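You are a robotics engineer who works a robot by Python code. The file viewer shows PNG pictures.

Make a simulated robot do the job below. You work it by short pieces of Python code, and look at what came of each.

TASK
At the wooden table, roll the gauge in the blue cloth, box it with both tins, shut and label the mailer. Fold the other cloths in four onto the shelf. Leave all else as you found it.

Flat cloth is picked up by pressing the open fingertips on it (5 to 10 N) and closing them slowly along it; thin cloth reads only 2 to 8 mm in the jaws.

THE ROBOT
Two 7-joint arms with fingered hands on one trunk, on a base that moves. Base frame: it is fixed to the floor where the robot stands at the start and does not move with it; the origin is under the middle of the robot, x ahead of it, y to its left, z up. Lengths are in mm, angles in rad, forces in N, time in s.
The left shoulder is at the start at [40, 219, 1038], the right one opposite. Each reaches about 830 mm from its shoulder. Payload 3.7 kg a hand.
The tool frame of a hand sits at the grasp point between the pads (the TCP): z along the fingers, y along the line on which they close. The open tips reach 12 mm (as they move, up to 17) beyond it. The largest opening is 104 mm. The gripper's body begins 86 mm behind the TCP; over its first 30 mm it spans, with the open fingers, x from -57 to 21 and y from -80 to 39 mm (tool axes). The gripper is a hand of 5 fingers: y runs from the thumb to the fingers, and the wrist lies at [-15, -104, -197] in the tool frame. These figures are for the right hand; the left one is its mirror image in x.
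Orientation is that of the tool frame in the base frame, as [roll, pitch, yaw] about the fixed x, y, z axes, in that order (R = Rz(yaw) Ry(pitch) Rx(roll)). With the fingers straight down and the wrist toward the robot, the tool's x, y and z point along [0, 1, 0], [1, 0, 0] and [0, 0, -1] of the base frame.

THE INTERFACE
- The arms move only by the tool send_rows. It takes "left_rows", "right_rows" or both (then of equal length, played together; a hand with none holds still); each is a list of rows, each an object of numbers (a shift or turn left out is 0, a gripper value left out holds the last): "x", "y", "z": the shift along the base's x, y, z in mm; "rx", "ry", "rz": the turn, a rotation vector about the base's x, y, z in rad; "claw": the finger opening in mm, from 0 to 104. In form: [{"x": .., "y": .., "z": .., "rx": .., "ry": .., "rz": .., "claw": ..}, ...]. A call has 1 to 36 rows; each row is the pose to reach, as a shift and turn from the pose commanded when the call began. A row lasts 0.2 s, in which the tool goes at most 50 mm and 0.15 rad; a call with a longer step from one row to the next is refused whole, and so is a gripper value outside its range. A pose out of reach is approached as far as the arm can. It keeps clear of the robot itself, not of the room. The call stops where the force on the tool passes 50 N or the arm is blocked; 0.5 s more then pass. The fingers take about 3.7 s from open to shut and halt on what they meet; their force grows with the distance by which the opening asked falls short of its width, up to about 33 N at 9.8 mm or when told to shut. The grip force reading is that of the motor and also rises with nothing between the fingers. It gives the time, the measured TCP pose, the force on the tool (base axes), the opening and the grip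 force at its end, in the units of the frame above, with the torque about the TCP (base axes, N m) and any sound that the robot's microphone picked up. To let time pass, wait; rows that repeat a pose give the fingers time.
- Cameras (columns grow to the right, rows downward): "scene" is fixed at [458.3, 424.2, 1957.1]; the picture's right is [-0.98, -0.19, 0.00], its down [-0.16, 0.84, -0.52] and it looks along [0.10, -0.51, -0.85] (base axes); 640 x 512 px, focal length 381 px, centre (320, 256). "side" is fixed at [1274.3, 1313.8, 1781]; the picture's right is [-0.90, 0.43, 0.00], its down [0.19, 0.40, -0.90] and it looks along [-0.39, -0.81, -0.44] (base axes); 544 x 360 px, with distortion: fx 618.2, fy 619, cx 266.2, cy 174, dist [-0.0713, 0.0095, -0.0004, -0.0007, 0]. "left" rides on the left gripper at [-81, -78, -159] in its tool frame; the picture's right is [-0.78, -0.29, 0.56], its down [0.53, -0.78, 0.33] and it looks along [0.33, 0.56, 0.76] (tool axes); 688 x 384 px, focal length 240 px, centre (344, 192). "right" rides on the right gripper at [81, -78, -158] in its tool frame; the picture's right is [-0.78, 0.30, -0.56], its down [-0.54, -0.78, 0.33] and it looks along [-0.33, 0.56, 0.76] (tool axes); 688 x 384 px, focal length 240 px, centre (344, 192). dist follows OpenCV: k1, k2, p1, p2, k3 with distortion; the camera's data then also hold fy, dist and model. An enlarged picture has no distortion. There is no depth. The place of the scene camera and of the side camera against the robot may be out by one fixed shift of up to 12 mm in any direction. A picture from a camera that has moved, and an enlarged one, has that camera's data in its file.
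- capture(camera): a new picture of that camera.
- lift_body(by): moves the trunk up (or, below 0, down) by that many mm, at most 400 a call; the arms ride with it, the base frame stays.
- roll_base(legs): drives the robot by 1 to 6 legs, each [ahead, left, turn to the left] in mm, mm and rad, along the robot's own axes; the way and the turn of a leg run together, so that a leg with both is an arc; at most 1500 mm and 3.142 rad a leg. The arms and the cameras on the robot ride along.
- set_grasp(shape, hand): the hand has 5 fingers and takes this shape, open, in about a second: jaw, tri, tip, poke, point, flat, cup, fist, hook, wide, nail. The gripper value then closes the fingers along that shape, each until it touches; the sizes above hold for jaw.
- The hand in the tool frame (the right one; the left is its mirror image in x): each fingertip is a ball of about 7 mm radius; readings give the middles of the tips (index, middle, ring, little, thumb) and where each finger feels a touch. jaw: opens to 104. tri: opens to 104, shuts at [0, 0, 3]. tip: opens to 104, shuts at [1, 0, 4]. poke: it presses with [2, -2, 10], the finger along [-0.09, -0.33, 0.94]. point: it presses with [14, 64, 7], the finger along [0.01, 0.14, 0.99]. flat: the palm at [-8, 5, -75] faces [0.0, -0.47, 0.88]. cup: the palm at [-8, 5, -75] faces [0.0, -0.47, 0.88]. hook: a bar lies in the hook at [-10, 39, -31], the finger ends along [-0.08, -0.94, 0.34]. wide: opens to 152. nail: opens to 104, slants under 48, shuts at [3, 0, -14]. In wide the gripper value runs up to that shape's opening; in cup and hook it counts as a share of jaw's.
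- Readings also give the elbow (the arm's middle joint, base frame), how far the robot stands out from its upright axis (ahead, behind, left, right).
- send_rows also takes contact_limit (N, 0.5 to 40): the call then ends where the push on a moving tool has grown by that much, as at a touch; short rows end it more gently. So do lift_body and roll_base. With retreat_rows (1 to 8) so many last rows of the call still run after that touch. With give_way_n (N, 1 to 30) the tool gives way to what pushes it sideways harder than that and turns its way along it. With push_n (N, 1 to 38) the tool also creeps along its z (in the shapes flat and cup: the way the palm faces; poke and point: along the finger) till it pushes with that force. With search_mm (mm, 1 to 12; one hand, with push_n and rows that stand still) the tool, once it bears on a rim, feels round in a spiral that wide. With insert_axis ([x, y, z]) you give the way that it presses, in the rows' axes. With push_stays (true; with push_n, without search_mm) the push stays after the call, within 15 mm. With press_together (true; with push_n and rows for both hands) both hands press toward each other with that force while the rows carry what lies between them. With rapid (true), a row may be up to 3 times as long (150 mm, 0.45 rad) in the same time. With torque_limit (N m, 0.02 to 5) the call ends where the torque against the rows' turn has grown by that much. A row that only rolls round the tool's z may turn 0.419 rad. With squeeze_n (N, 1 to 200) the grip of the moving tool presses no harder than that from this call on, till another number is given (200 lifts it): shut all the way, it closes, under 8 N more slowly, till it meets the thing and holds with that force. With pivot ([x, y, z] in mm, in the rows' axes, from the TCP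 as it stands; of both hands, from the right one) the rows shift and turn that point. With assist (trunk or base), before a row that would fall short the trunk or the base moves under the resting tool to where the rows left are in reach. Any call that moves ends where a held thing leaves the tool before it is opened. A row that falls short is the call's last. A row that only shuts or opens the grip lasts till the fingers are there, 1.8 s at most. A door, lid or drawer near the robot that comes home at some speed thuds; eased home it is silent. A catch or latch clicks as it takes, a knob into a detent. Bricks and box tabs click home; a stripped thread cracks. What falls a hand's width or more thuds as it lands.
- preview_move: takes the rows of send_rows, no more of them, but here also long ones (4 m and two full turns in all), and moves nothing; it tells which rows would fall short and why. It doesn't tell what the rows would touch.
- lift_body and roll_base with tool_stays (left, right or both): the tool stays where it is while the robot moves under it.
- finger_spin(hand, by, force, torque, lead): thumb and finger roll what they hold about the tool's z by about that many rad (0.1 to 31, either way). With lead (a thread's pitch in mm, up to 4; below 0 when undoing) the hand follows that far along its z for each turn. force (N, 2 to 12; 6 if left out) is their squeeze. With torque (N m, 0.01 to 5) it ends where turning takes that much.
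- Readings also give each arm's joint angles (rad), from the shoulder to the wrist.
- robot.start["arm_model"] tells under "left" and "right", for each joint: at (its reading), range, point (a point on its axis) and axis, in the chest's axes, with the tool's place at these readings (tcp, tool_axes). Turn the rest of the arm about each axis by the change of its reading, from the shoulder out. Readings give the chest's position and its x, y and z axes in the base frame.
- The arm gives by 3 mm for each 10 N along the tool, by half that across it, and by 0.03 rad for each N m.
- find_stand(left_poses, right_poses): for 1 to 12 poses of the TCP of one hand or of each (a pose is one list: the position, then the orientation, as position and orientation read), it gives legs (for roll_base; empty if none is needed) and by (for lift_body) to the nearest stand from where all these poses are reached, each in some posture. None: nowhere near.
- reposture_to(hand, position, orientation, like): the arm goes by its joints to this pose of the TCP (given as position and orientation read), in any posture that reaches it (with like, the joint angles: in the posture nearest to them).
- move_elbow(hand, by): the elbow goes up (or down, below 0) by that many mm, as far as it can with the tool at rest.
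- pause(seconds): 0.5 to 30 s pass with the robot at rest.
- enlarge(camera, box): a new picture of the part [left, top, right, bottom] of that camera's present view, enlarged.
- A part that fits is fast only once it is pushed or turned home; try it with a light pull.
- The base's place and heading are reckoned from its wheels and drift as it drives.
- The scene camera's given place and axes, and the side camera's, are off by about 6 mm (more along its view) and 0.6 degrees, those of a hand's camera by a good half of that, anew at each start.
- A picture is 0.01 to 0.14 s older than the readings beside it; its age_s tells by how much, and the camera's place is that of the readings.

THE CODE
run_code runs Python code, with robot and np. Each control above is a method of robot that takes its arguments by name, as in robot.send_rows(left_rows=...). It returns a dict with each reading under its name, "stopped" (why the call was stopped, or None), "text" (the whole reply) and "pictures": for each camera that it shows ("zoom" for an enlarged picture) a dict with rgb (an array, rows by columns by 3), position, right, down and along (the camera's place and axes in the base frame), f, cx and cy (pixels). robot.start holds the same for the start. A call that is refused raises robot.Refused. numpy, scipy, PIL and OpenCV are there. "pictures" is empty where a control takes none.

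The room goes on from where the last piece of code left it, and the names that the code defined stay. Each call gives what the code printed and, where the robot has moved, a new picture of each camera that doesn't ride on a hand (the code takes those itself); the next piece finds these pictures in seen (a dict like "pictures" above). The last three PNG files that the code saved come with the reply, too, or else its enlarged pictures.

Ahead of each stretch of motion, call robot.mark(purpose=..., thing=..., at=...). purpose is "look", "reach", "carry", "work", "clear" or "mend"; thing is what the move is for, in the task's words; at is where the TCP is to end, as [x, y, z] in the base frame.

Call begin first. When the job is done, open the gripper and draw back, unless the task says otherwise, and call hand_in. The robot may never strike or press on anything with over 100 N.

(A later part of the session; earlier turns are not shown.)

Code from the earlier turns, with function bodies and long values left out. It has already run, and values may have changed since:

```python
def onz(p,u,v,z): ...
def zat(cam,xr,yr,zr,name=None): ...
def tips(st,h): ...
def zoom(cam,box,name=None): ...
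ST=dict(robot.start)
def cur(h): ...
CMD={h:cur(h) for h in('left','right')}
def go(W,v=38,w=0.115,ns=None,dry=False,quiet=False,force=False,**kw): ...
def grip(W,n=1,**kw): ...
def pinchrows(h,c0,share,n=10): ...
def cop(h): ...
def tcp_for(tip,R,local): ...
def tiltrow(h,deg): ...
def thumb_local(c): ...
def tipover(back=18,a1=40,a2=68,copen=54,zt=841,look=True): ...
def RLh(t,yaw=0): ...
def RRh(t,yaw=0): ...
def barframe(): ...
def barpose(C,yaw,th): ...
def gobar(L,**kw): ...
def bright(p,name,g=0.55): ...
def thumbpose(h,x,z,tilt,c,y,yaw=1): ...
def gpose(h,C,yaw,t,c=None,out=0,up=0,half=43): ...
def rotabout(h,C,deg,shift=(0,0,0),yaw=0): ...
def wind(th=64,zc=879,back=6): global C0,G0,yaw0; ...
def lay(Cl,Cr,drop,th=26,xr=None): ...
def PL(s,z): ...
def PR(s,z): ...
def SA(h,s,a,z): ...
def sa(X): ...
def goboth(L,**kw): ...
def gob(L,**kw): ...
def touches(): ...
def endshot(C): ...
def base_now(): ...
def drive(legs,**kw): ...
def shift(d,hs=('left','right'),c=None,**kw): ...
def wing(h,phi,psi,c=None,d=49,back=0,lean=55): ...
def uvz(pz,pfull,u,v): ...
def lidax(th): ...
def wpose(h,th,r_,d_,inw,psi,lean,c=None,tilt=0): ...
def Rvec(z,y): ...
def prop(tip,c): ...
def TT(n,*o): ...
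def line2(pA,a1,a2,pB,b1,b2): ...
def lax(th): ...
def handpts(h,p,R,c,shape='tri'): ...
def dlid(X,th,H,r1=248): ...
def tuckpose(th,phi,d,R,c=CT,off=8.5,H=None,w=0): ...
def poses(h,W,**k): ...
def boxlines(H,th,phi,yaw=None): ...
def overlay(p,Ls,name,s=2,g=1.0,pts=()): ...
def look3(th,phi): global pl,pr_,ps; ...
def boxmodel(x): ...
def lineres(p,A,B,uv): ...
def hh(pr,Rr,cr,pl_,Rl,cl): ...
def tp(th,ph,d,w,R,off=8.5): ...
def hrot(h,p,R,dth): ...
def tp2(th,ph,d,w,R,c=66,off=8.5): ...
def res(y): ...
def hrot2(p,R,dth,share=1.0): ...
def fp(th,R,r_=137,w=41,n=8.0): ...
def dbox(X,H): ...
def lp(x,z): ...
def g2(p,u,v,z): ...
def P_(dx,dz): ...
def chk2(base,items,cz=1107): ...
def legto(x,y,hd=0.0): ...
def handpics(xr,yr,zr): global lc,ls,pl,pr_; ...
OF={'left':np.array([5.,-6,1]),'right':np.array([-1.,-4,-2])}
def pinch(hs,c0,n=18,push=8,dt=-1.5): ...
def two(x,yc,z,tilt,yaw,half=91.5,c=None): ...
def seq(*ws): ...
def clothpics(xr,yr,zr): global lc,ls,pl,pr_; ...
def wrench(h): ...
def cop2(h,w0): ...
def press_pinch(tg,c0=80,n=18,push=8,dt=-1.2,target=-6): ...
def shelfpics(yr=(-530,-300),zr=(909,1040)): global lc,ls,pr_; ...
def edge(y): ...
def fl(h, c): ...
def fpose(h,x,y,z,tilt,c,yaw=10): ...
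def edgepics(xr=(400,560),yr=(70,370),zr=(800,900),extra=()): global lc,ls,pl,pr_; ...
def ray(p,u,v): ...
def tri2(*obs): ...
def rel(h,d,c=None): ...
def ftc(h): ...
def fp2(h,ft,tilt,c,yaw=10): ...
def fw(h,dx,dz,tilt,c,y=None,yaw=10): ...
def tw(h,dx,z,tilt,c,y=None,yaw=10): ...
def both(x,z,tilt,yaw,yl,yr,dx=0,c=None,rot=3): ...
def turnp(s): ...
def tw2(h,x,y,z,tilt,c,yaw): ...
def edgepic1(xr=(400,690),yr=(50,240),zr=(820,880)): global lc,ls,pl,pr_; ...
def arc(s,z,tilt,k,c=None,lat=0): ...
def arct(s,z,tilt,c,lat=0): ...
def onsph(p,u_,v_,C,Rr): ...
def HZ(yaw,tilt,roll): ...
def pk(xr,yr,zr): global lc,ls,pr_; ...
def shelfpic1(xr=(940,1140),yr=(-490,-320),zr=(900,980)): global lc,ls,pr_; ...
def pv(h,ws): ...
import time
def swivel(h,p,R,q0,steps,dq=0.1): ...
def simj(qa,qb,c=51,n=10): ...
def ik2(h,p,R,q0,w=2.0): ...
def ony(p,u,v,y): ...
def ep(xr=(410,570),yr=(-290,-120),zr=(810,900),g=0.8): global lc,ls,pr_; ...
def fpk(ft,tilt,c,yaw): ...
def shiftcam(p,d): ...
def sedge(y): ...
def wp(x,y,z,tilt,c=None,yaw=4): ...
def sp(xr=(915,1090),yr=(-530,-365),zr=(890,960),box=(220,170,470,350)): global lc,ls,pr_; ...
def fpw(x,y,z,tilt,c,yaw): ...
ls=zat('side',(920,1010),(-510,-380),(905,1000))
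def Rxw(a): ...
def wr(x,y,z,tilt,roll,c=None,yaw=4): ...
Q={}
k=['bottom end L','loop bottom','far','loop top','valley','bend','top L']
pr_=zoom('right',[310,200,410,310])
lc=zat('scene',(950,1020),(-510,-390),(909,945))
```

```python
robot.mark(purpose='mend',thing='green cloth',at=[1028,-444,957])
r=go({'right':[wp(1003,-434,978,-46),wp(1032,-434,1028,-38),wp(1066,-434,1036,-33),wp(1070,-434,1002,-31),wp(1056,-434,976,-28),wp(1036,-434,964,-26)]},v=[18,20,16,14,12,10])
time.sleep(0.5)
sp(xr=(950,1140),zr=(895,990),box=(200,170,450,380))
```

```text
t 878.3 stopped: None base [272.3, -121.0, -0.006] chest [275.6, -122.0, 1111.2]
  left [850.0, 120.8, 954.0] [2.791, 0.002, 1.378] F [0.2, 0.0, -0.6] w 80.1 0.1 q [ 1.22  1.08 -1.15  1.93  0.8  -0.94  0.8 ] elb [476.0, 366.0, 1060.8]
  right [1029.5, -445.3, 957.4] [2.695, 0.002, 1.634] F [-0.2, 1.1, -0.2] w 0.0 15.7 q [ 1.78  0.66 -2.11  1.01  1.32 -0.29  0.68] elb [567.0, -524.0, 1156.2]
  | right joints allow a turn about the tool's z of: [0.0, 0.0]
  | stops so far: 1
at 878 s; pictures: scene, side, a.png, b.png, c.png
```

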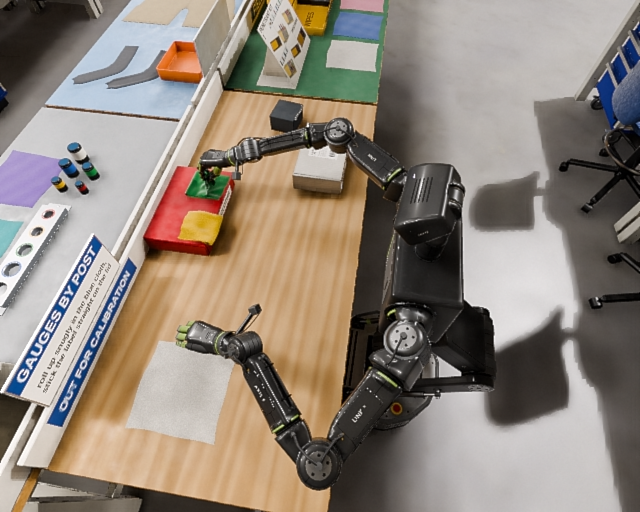

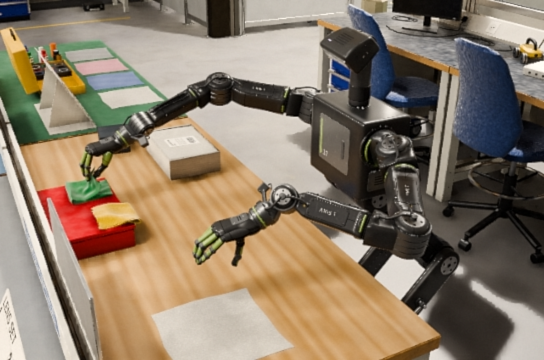

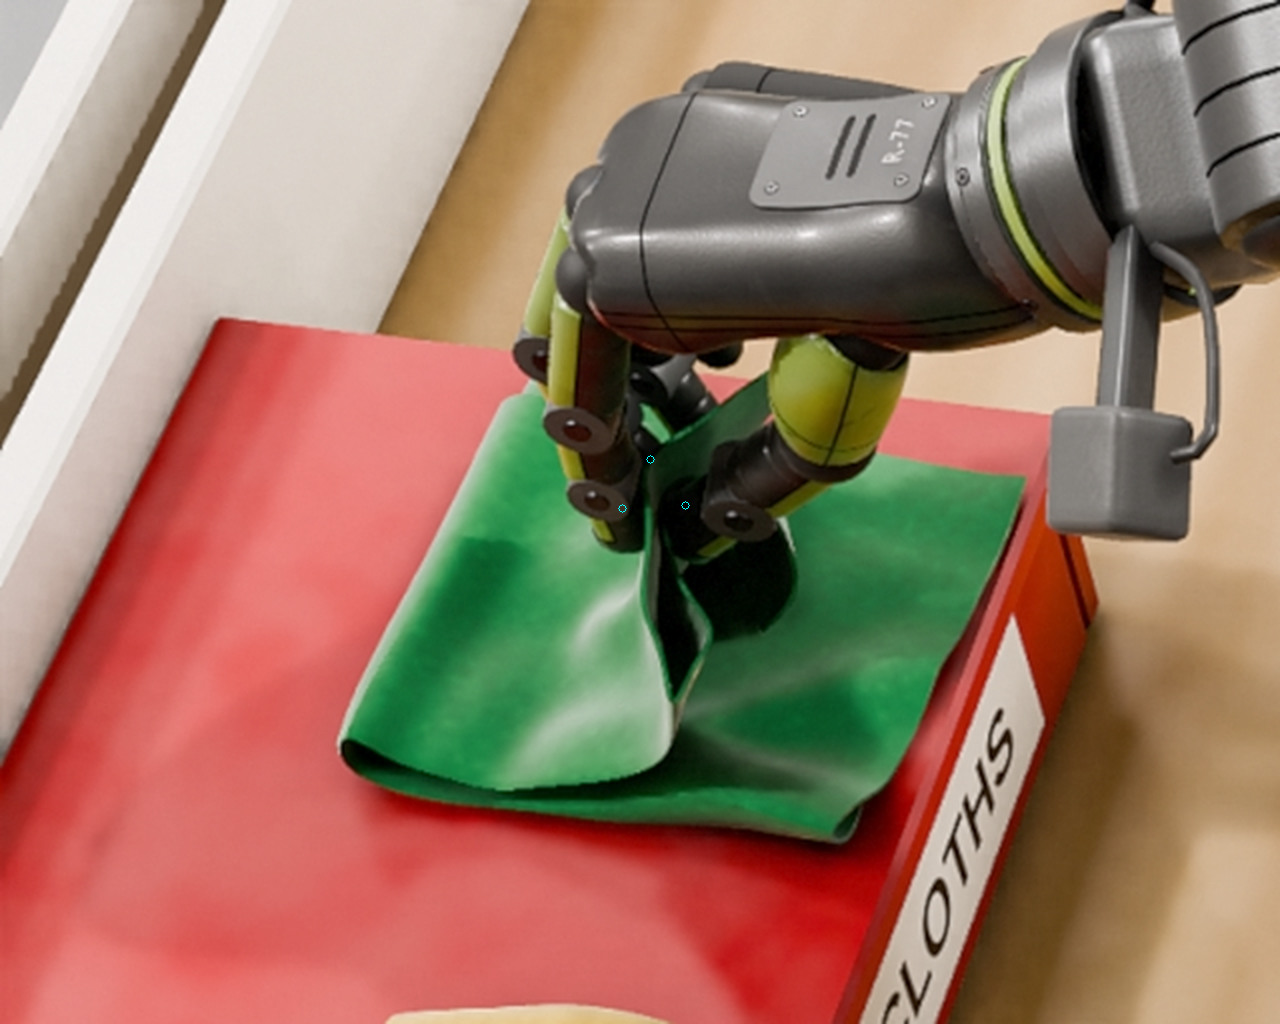

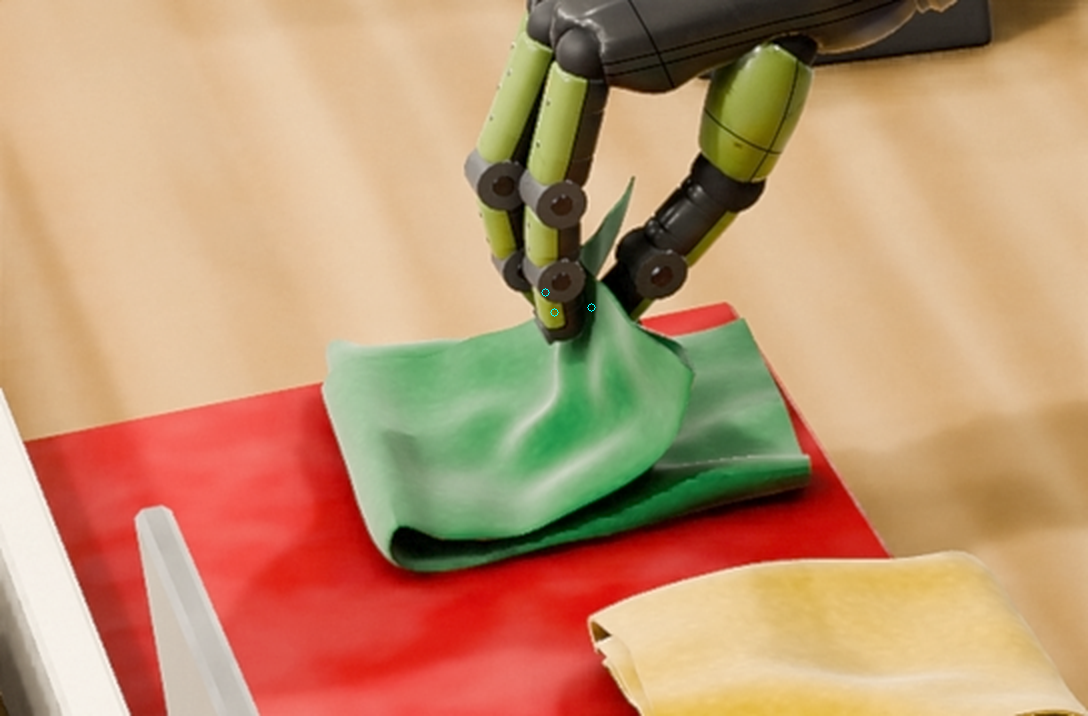

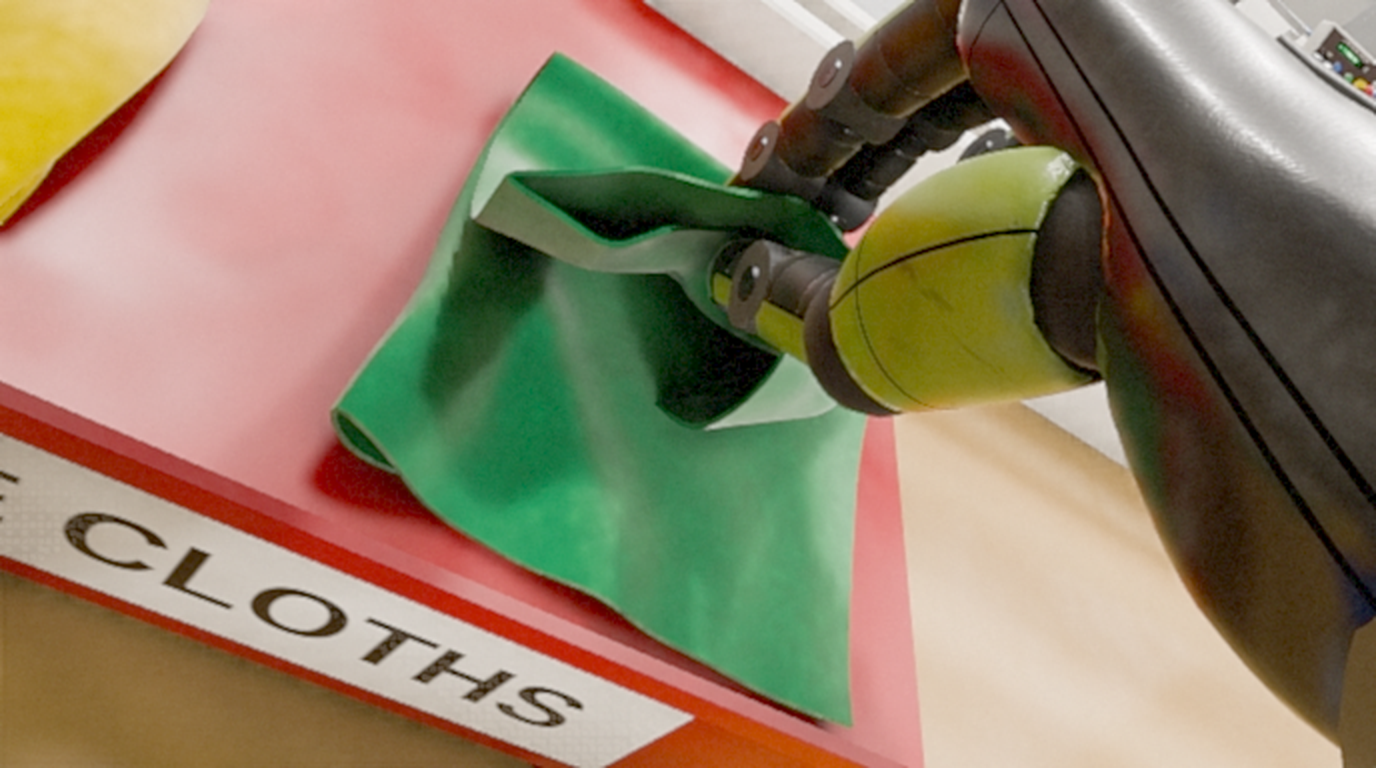

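```python
Q={}
for nm,a,b in[('bottom end L',(848,838),(808,480)),('loop bottom',(385,790),(420,572)),('far',(339,750),(390,548)),('loop top',(355,738),(403,526)),('valley',(500,790),(515,538)),('bend',(640,772),(660,462)),('top L',(678,705),(693,372)),('far R',(530,385),(328,345)),('bottom hem',(1023,478),(745,319))]:
    X,e=tri2((lc,*a),(ls,*b));Q[nm]=X;print(nm,X.round(),e)
k=['bottom end L','loop bottom','far','loop top','valley','bend','top L'];print([round(float(np.linalg.norm(Q[a]-Q[b]))) for a,b in zip(k[:-1],k[1:])])
ph=shiftcam(pr_,OF['right'])
print('flap tip',[onz(lc,715/2,632/2,z).round() for z in(915,925)],'belly',[onz(lc,797/2,570/2,z).round() for z in(915,930)])
print('hand',onz(ph,658/2,403/2,912).round(),onz(ph,705/2,430/2,912).round(),onz(ph,850/2,726/2,912).round())
print(tips(ST,'right')[[0,4]]-OF['right'],cur('right')[0]-OF['right'])
```

```text
bottom end L [ 983. -380.  915.] [0.5, 0.5]
loop bottom [1098. -376.  912.] [0.8, 0.8]
far [1106. -377.  922.] [0.3, 0.3]
loop top [1101. -377.  928.] [0.3, 0.3]
valley [1069. -379.  915.] [1.0, 1.0]
bend [1027. -374.  934.] [0.4, 0.4]
top L [1013. -377.  959.] [0.8, 0.8]
far R [1101. -492.  933.] [3.4, 3.4]
bottom hem [ 977. -496.  917.] [0.1, 0.1]
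[115, 13, 7, 34, 47, 28]
flap tip [array([1036., -435.,  915.]), array([1030., -427.,  925.])] belly [array([1023., -458.,  915.]), array([1015., -445.,  930.])]
hand [1030. -443.  912.] [1030. -457.  912.] [ 982. -504.  912.]
[[1043.86 -428.56  962.6 ]
 [1032.05 -435.62  958.75]] [1037.  -435.3  963.9]
at 878 s; pictures: none, as the robot has not moved
```

```python
robot.mark(purpose='work',thing='green cloth',at=[1008,-450,966])
r=go({'right':[wp(1026,-437,972,-34),wp(1014,-440,972,-44)]},v=[7,7])
time.sleep(0.5)
sp(xr=(950,1140),zr=(895,990),box=(200,170,450,380))
```

```text
t 879.7 stopped: None base [272.3, -121.0, -0.006] chest [275.2, -122.3, 1111.2]
  left [849.9, 120.5, 954.0] [2.791, 0.002, 1.378] F [0.1, -0.1, -0.5] w 80.1 0.0 q [ 1.22  1.08 -1.15  1.93  0.8  -0.94  0.8 ] elb [476.0, 366.0, 1060.8]
  right [1007.8, -451.0, 965.8] [2.375, -0.002, 1.638] F [-0.1, 0.9, -0.2] w 0.0 16.0 q [ 1.35  0.89 -1.46  1.31  0.09 -0.34  1.41] elb [519.1, -577.1, 1067.0]
  | right joints allow a turn about the tool's z of: [2.443, -1.396]
  | stops so far: 1
at 880 s; pictures: scene, side, a.png, b.png, c.png
```

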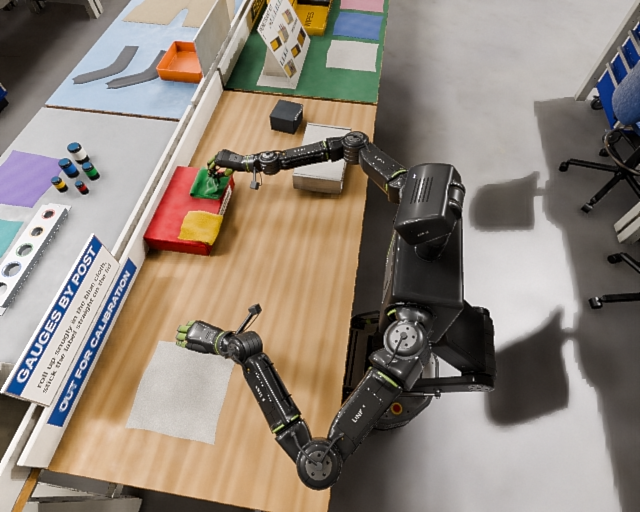

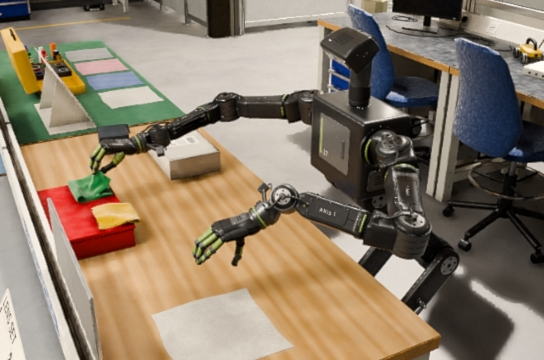

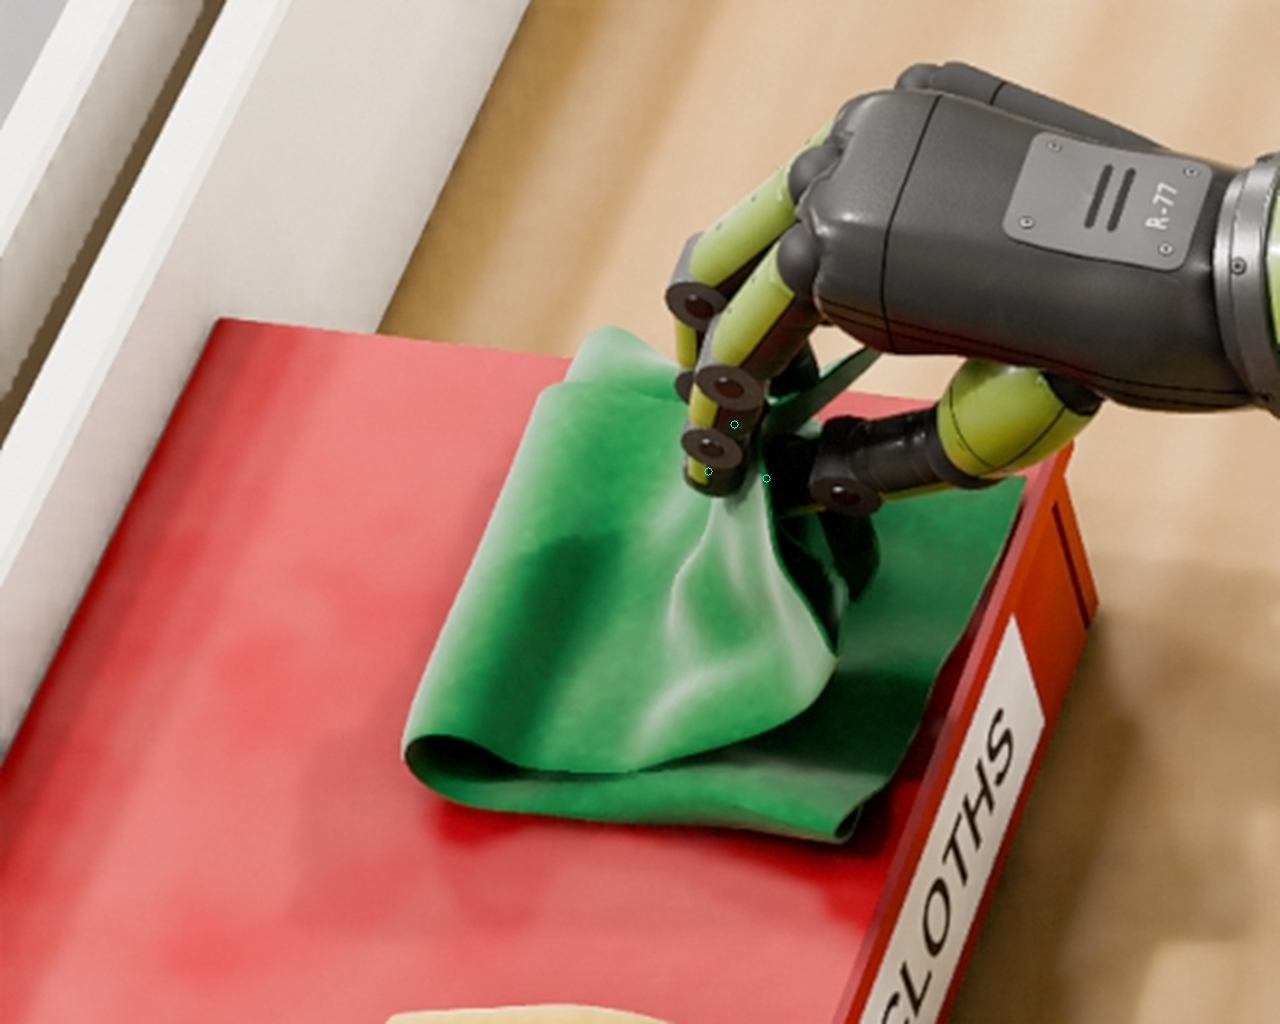

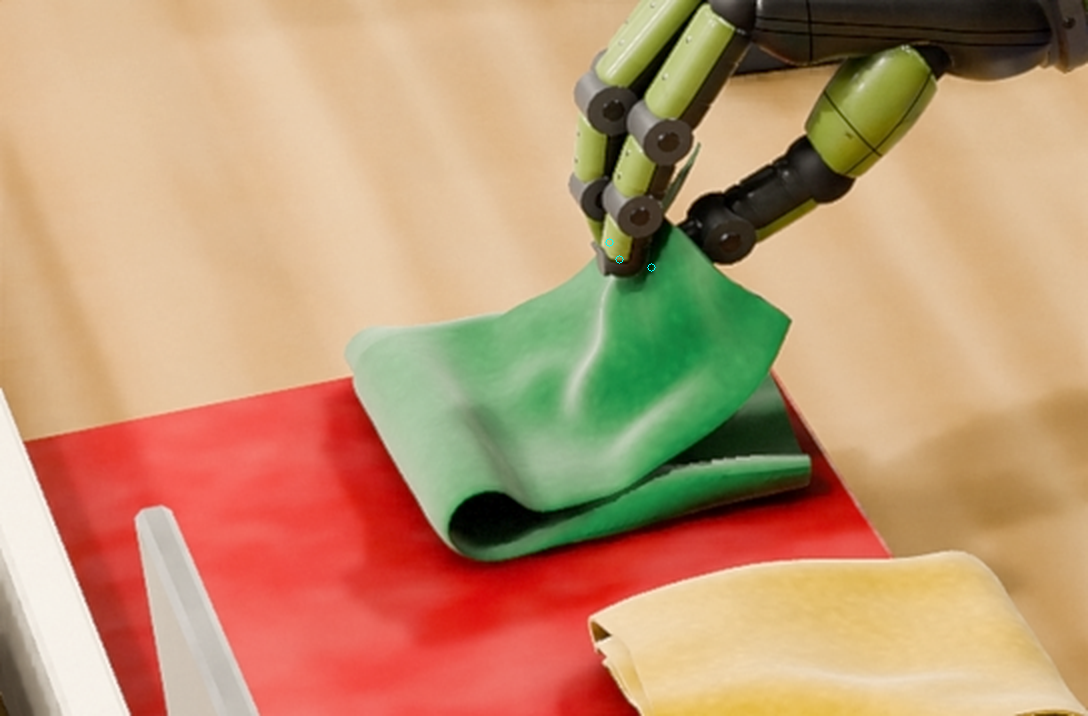

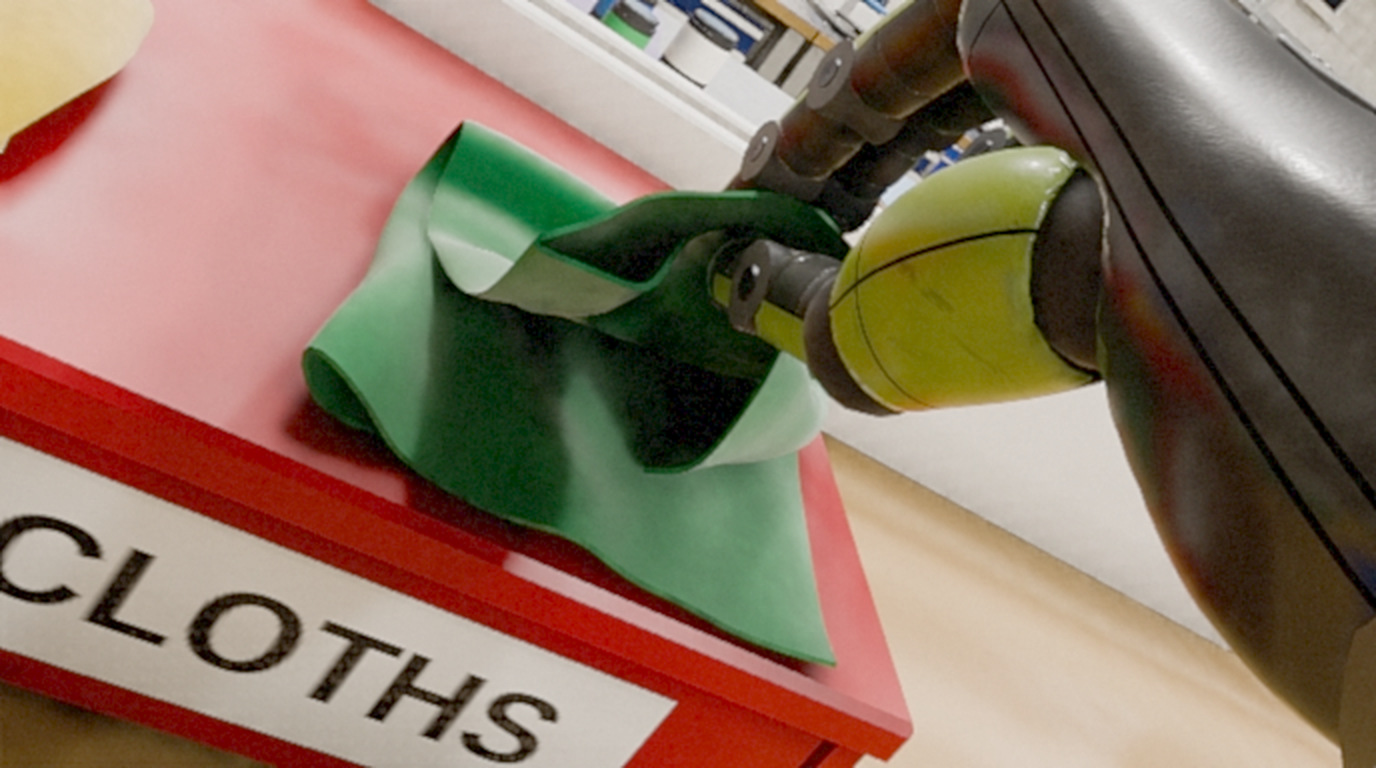

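```python
robot.mark(purpose='work',thing='green cloth',at=[992,-442,927])
r=go({'right':[wp(1009,-436,952,-48),wp(999,-433,934,-52)]},v=[7,6])
time.sleep(0.4)
Q={}
sp(xr=(950,1130),zr=(895,960),box=(215,150,465,350))
```

```text
t 881.7 stopped: None base [272.3, -121.0, -0.006] chest [275.0, -122.1, 1111.2]
  left [849.9, 120.6, 954.0] [2.791, 0.002, 1.378] F [0.2, -0.2, -0.5] w 80.1 0.1 q [ 1.22  1.07 -1.15  1.93  0.8  -0.94  0.8 ] elb [476.0, 366.0, 1060.8]
  right [991.4, -443.7, 927.2] [2.236, -0.003, 1.639] F [-0.5, 0.8, -0.2] w 0.0 16.4 q [ 0.94  0.85 -1.02  1.36 -0.47 -0.33  1.65] elb [494.9, -569.0, 988.1]
  | right joints allow a turn about the tool's z of: [3.316, -5.236]
  | stops so far: 1
at 882 s; pictures: scene, side, a.png, b.png, c.png
```

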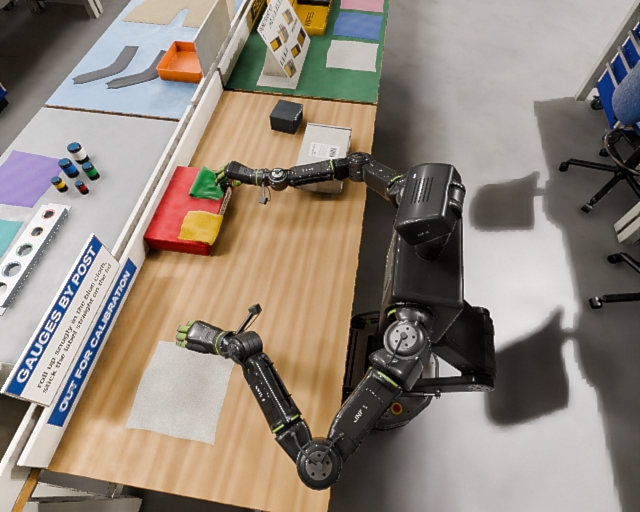

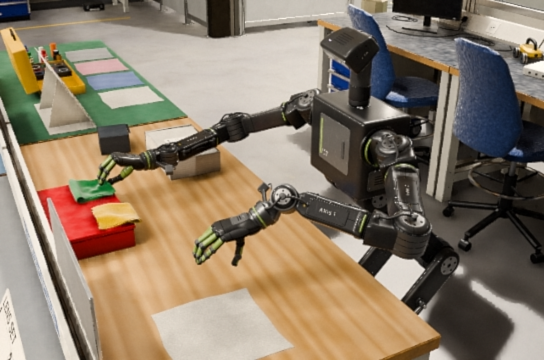

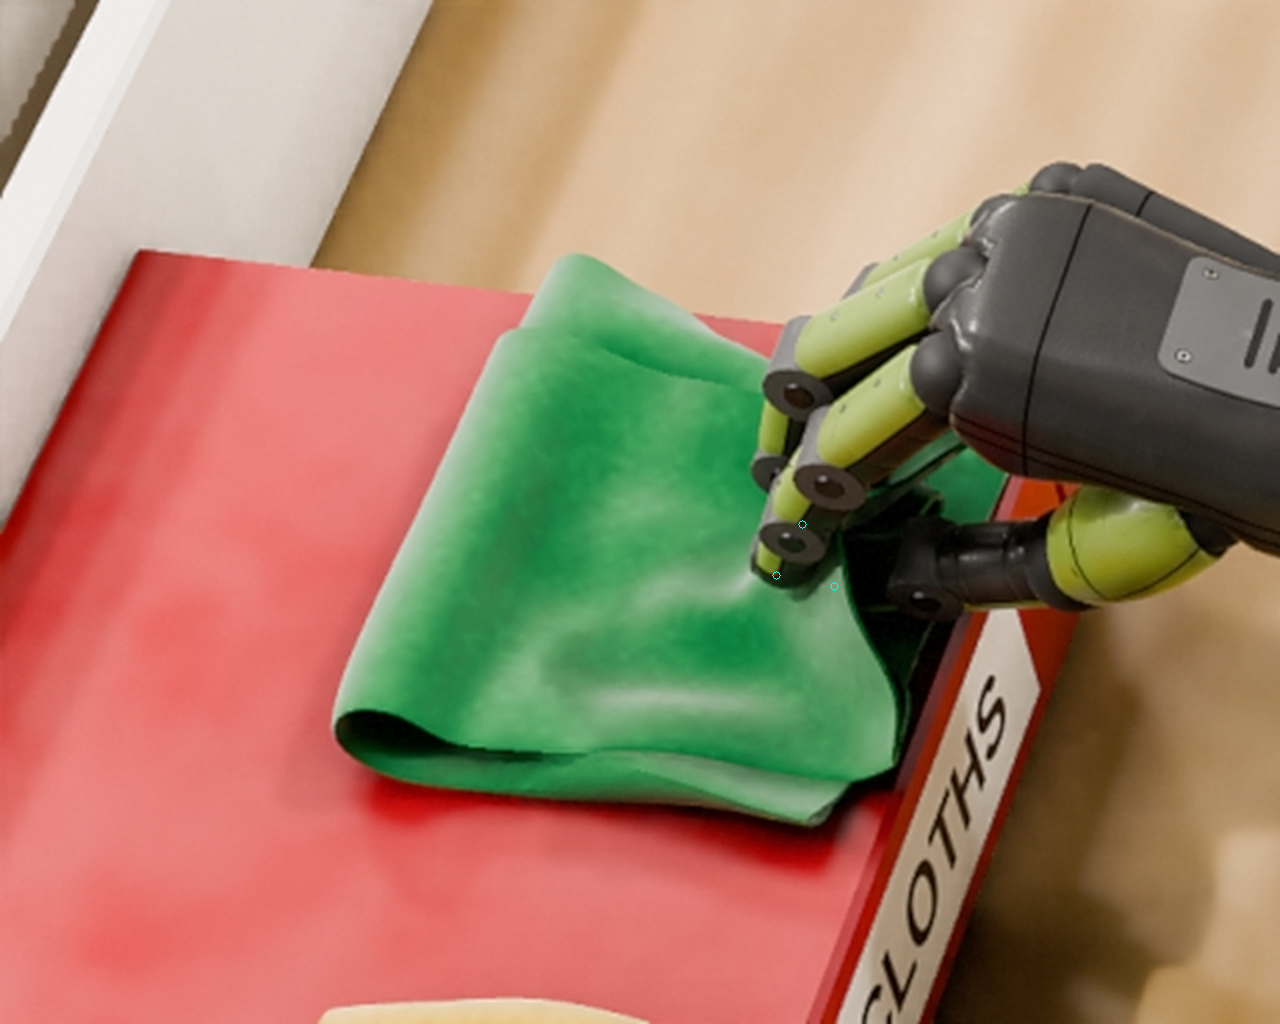

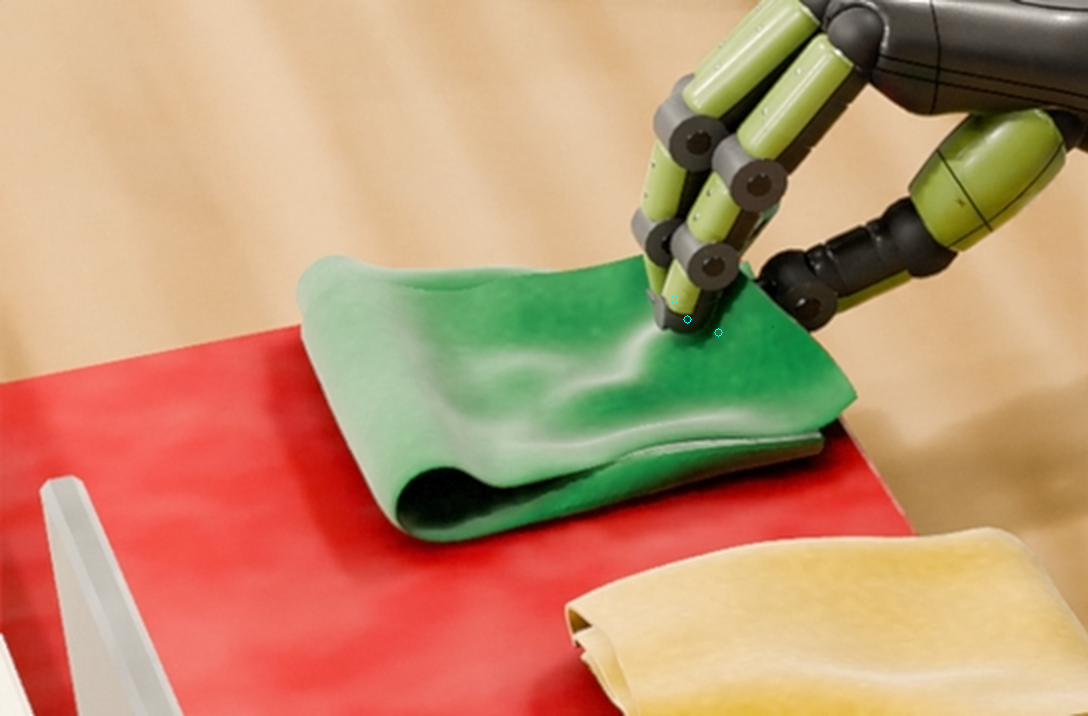

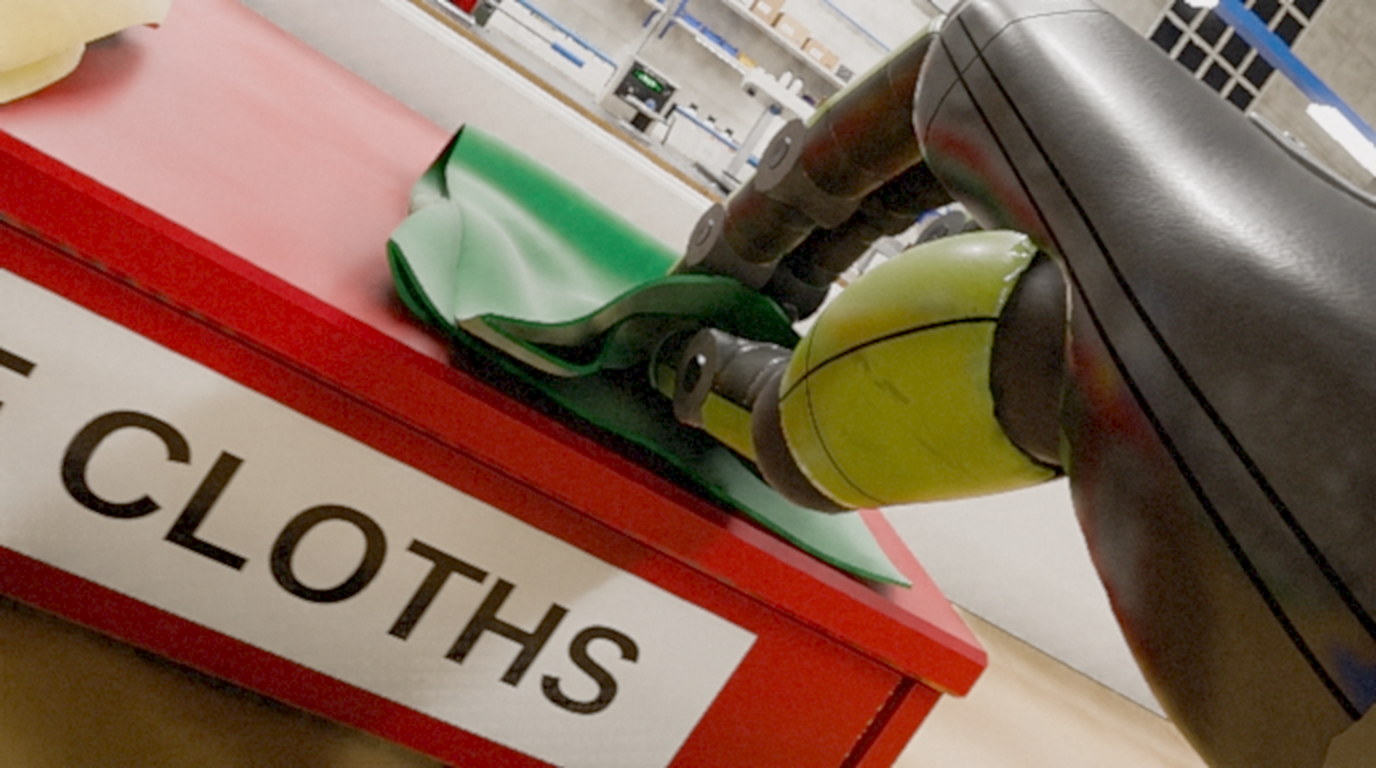

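```python
th=CMD['right'][0]+CMD['right'][1]@thumb_local(0)-OF['right'];print(th)
robot.mark(purpose='work',thing='green cloth',at=[1003,-443,941])
r=go({'right':[tw2('right',th[0],th[1],th[2],-50,16,4),tw2('right',th[0]+2,th[1],th[2],-46,40,4)]},ns=[4,5])
time.sleep(0.4)
sp(xr=(950,1130),zr=(895,960),box=(260,190,440,340))
```

```text
[ 996.59 -433.17  926.37]
t 884.1 stopped: None base [272.3, -121.0, -0.006] chest [275.2, -122.0, 1111.2]
  left [850.0, 120.7, 954.0] [2.791, 0.002, 1.378] F [0.3, -0.2, -0.5] w 80.1 0.1 q [ 1.22  1.08 -1.15  1.93  0.8  -0.94  0.8 ] elb [476.0, 366.0, 1060.8]
  right [1008.9, -442.4, 941.8] [2.342, 0.003, 1.638] F [-0.4, 1.1, -0.3] w 38.4 0.0 q [ 1.2   0.86 -1.3   1.3  -0.1  -0.34  1.47] elb [518.9, -570.1, 1035.1]
  | right joints allow a turn about the tool's z of: [2.618, -1.571]
  | stops so far: 1
at 884 s; pictures: scene, side, a.png, b.png, c.png
```

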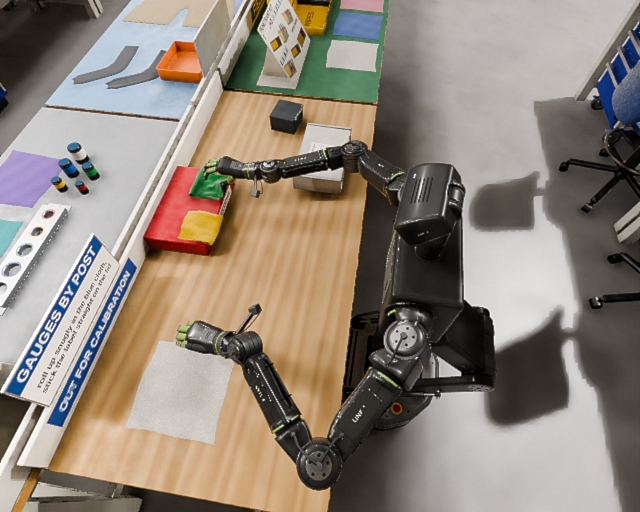

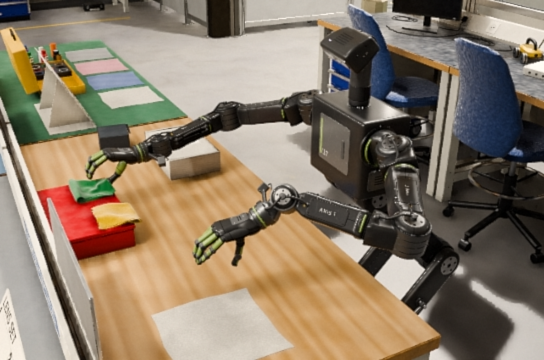

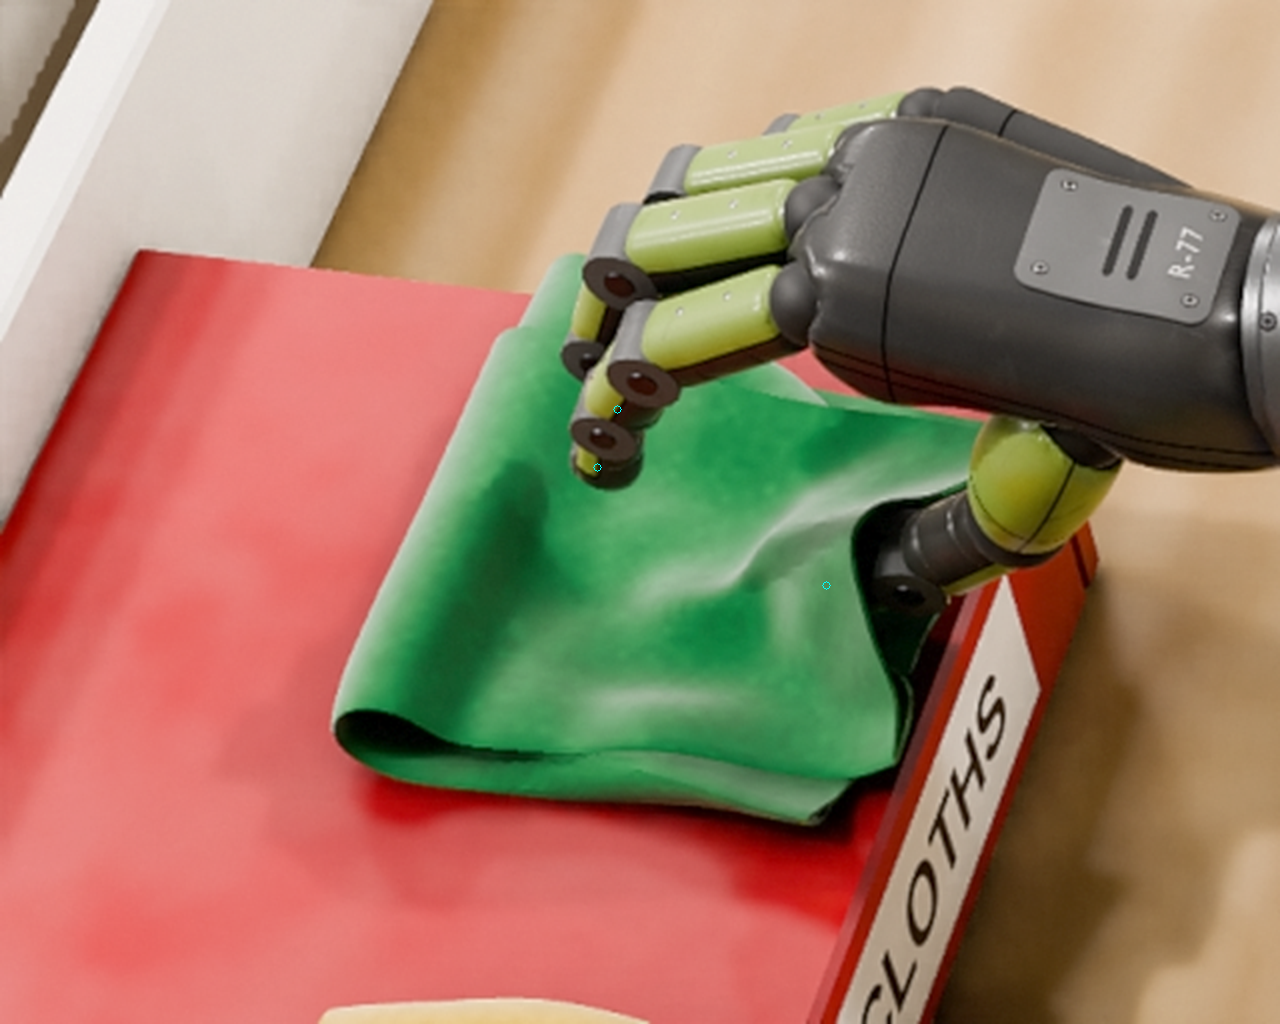

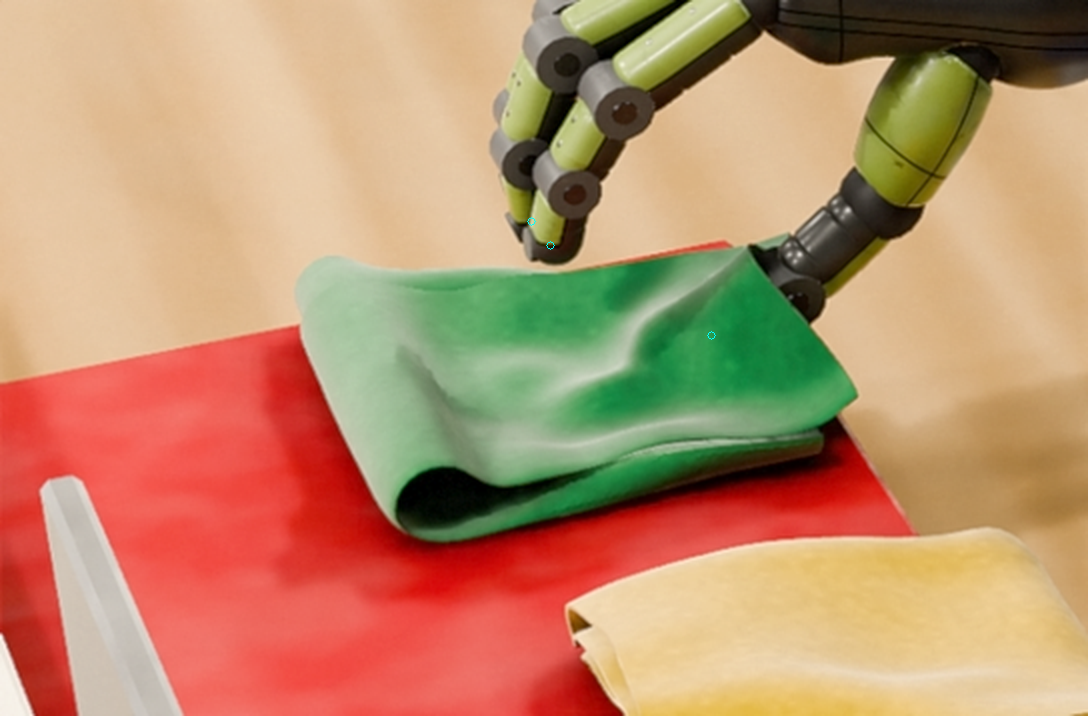

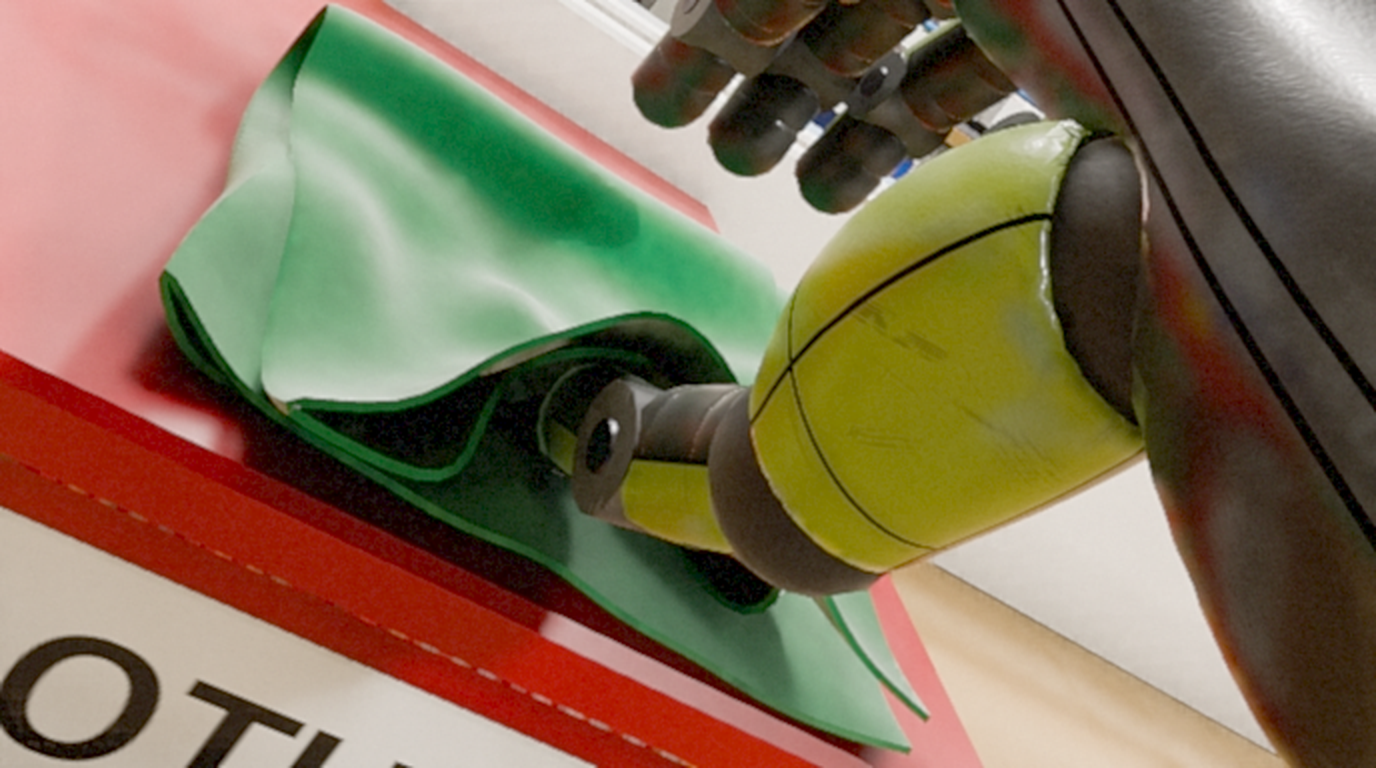

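```python
robot.mark(purpose='work',thing='green cloth',at=[975,-505,943])
r=go({'right':[tw2('right',1000,-452,923.5,-46,40,4),tw2('right',997,-476,923,-46,40,4),tw2('right',986,-494,923.5,-46,42,4),tw2('right',958,-497,926,-44,46,4)]},v=[7,7,7,10])
time.sleep(0.4)
sp(xr=(950,1130),zr=(895,960),box=(200,150,450,350))
```

```text
t 887.1 stopped: None base [272.3, -121.0, -0.006] chest [275.0, -122.4, 1111.1]
  left [850.0, 120.4, 953.6] [2.791, 0.002, 1.378] F [0.3, -0.2, -0.4] w 80.1 0.0 q [ 1.22  1.07 -1.15  1.93  0.8  -0.94  0.8 ] elb [476.0, 366.0, 1060.8]
  right [970.6, -506.1, 941.7] [2.377, 0.002, 1.637] F [-0.2, 0.6, 0.0] w 44.2 0.1 q [ 1.25  1.04 -1.41  1.38 -0.07 -0.25  1.54] elb [476.9, -606.8, 1058.9]
  | right joints allow a turn about the tool's z of: [2.967, -1.571]
  | stops so far: 1
at 887 s; pictures: scene, side, a.png, b.png, c.png
```

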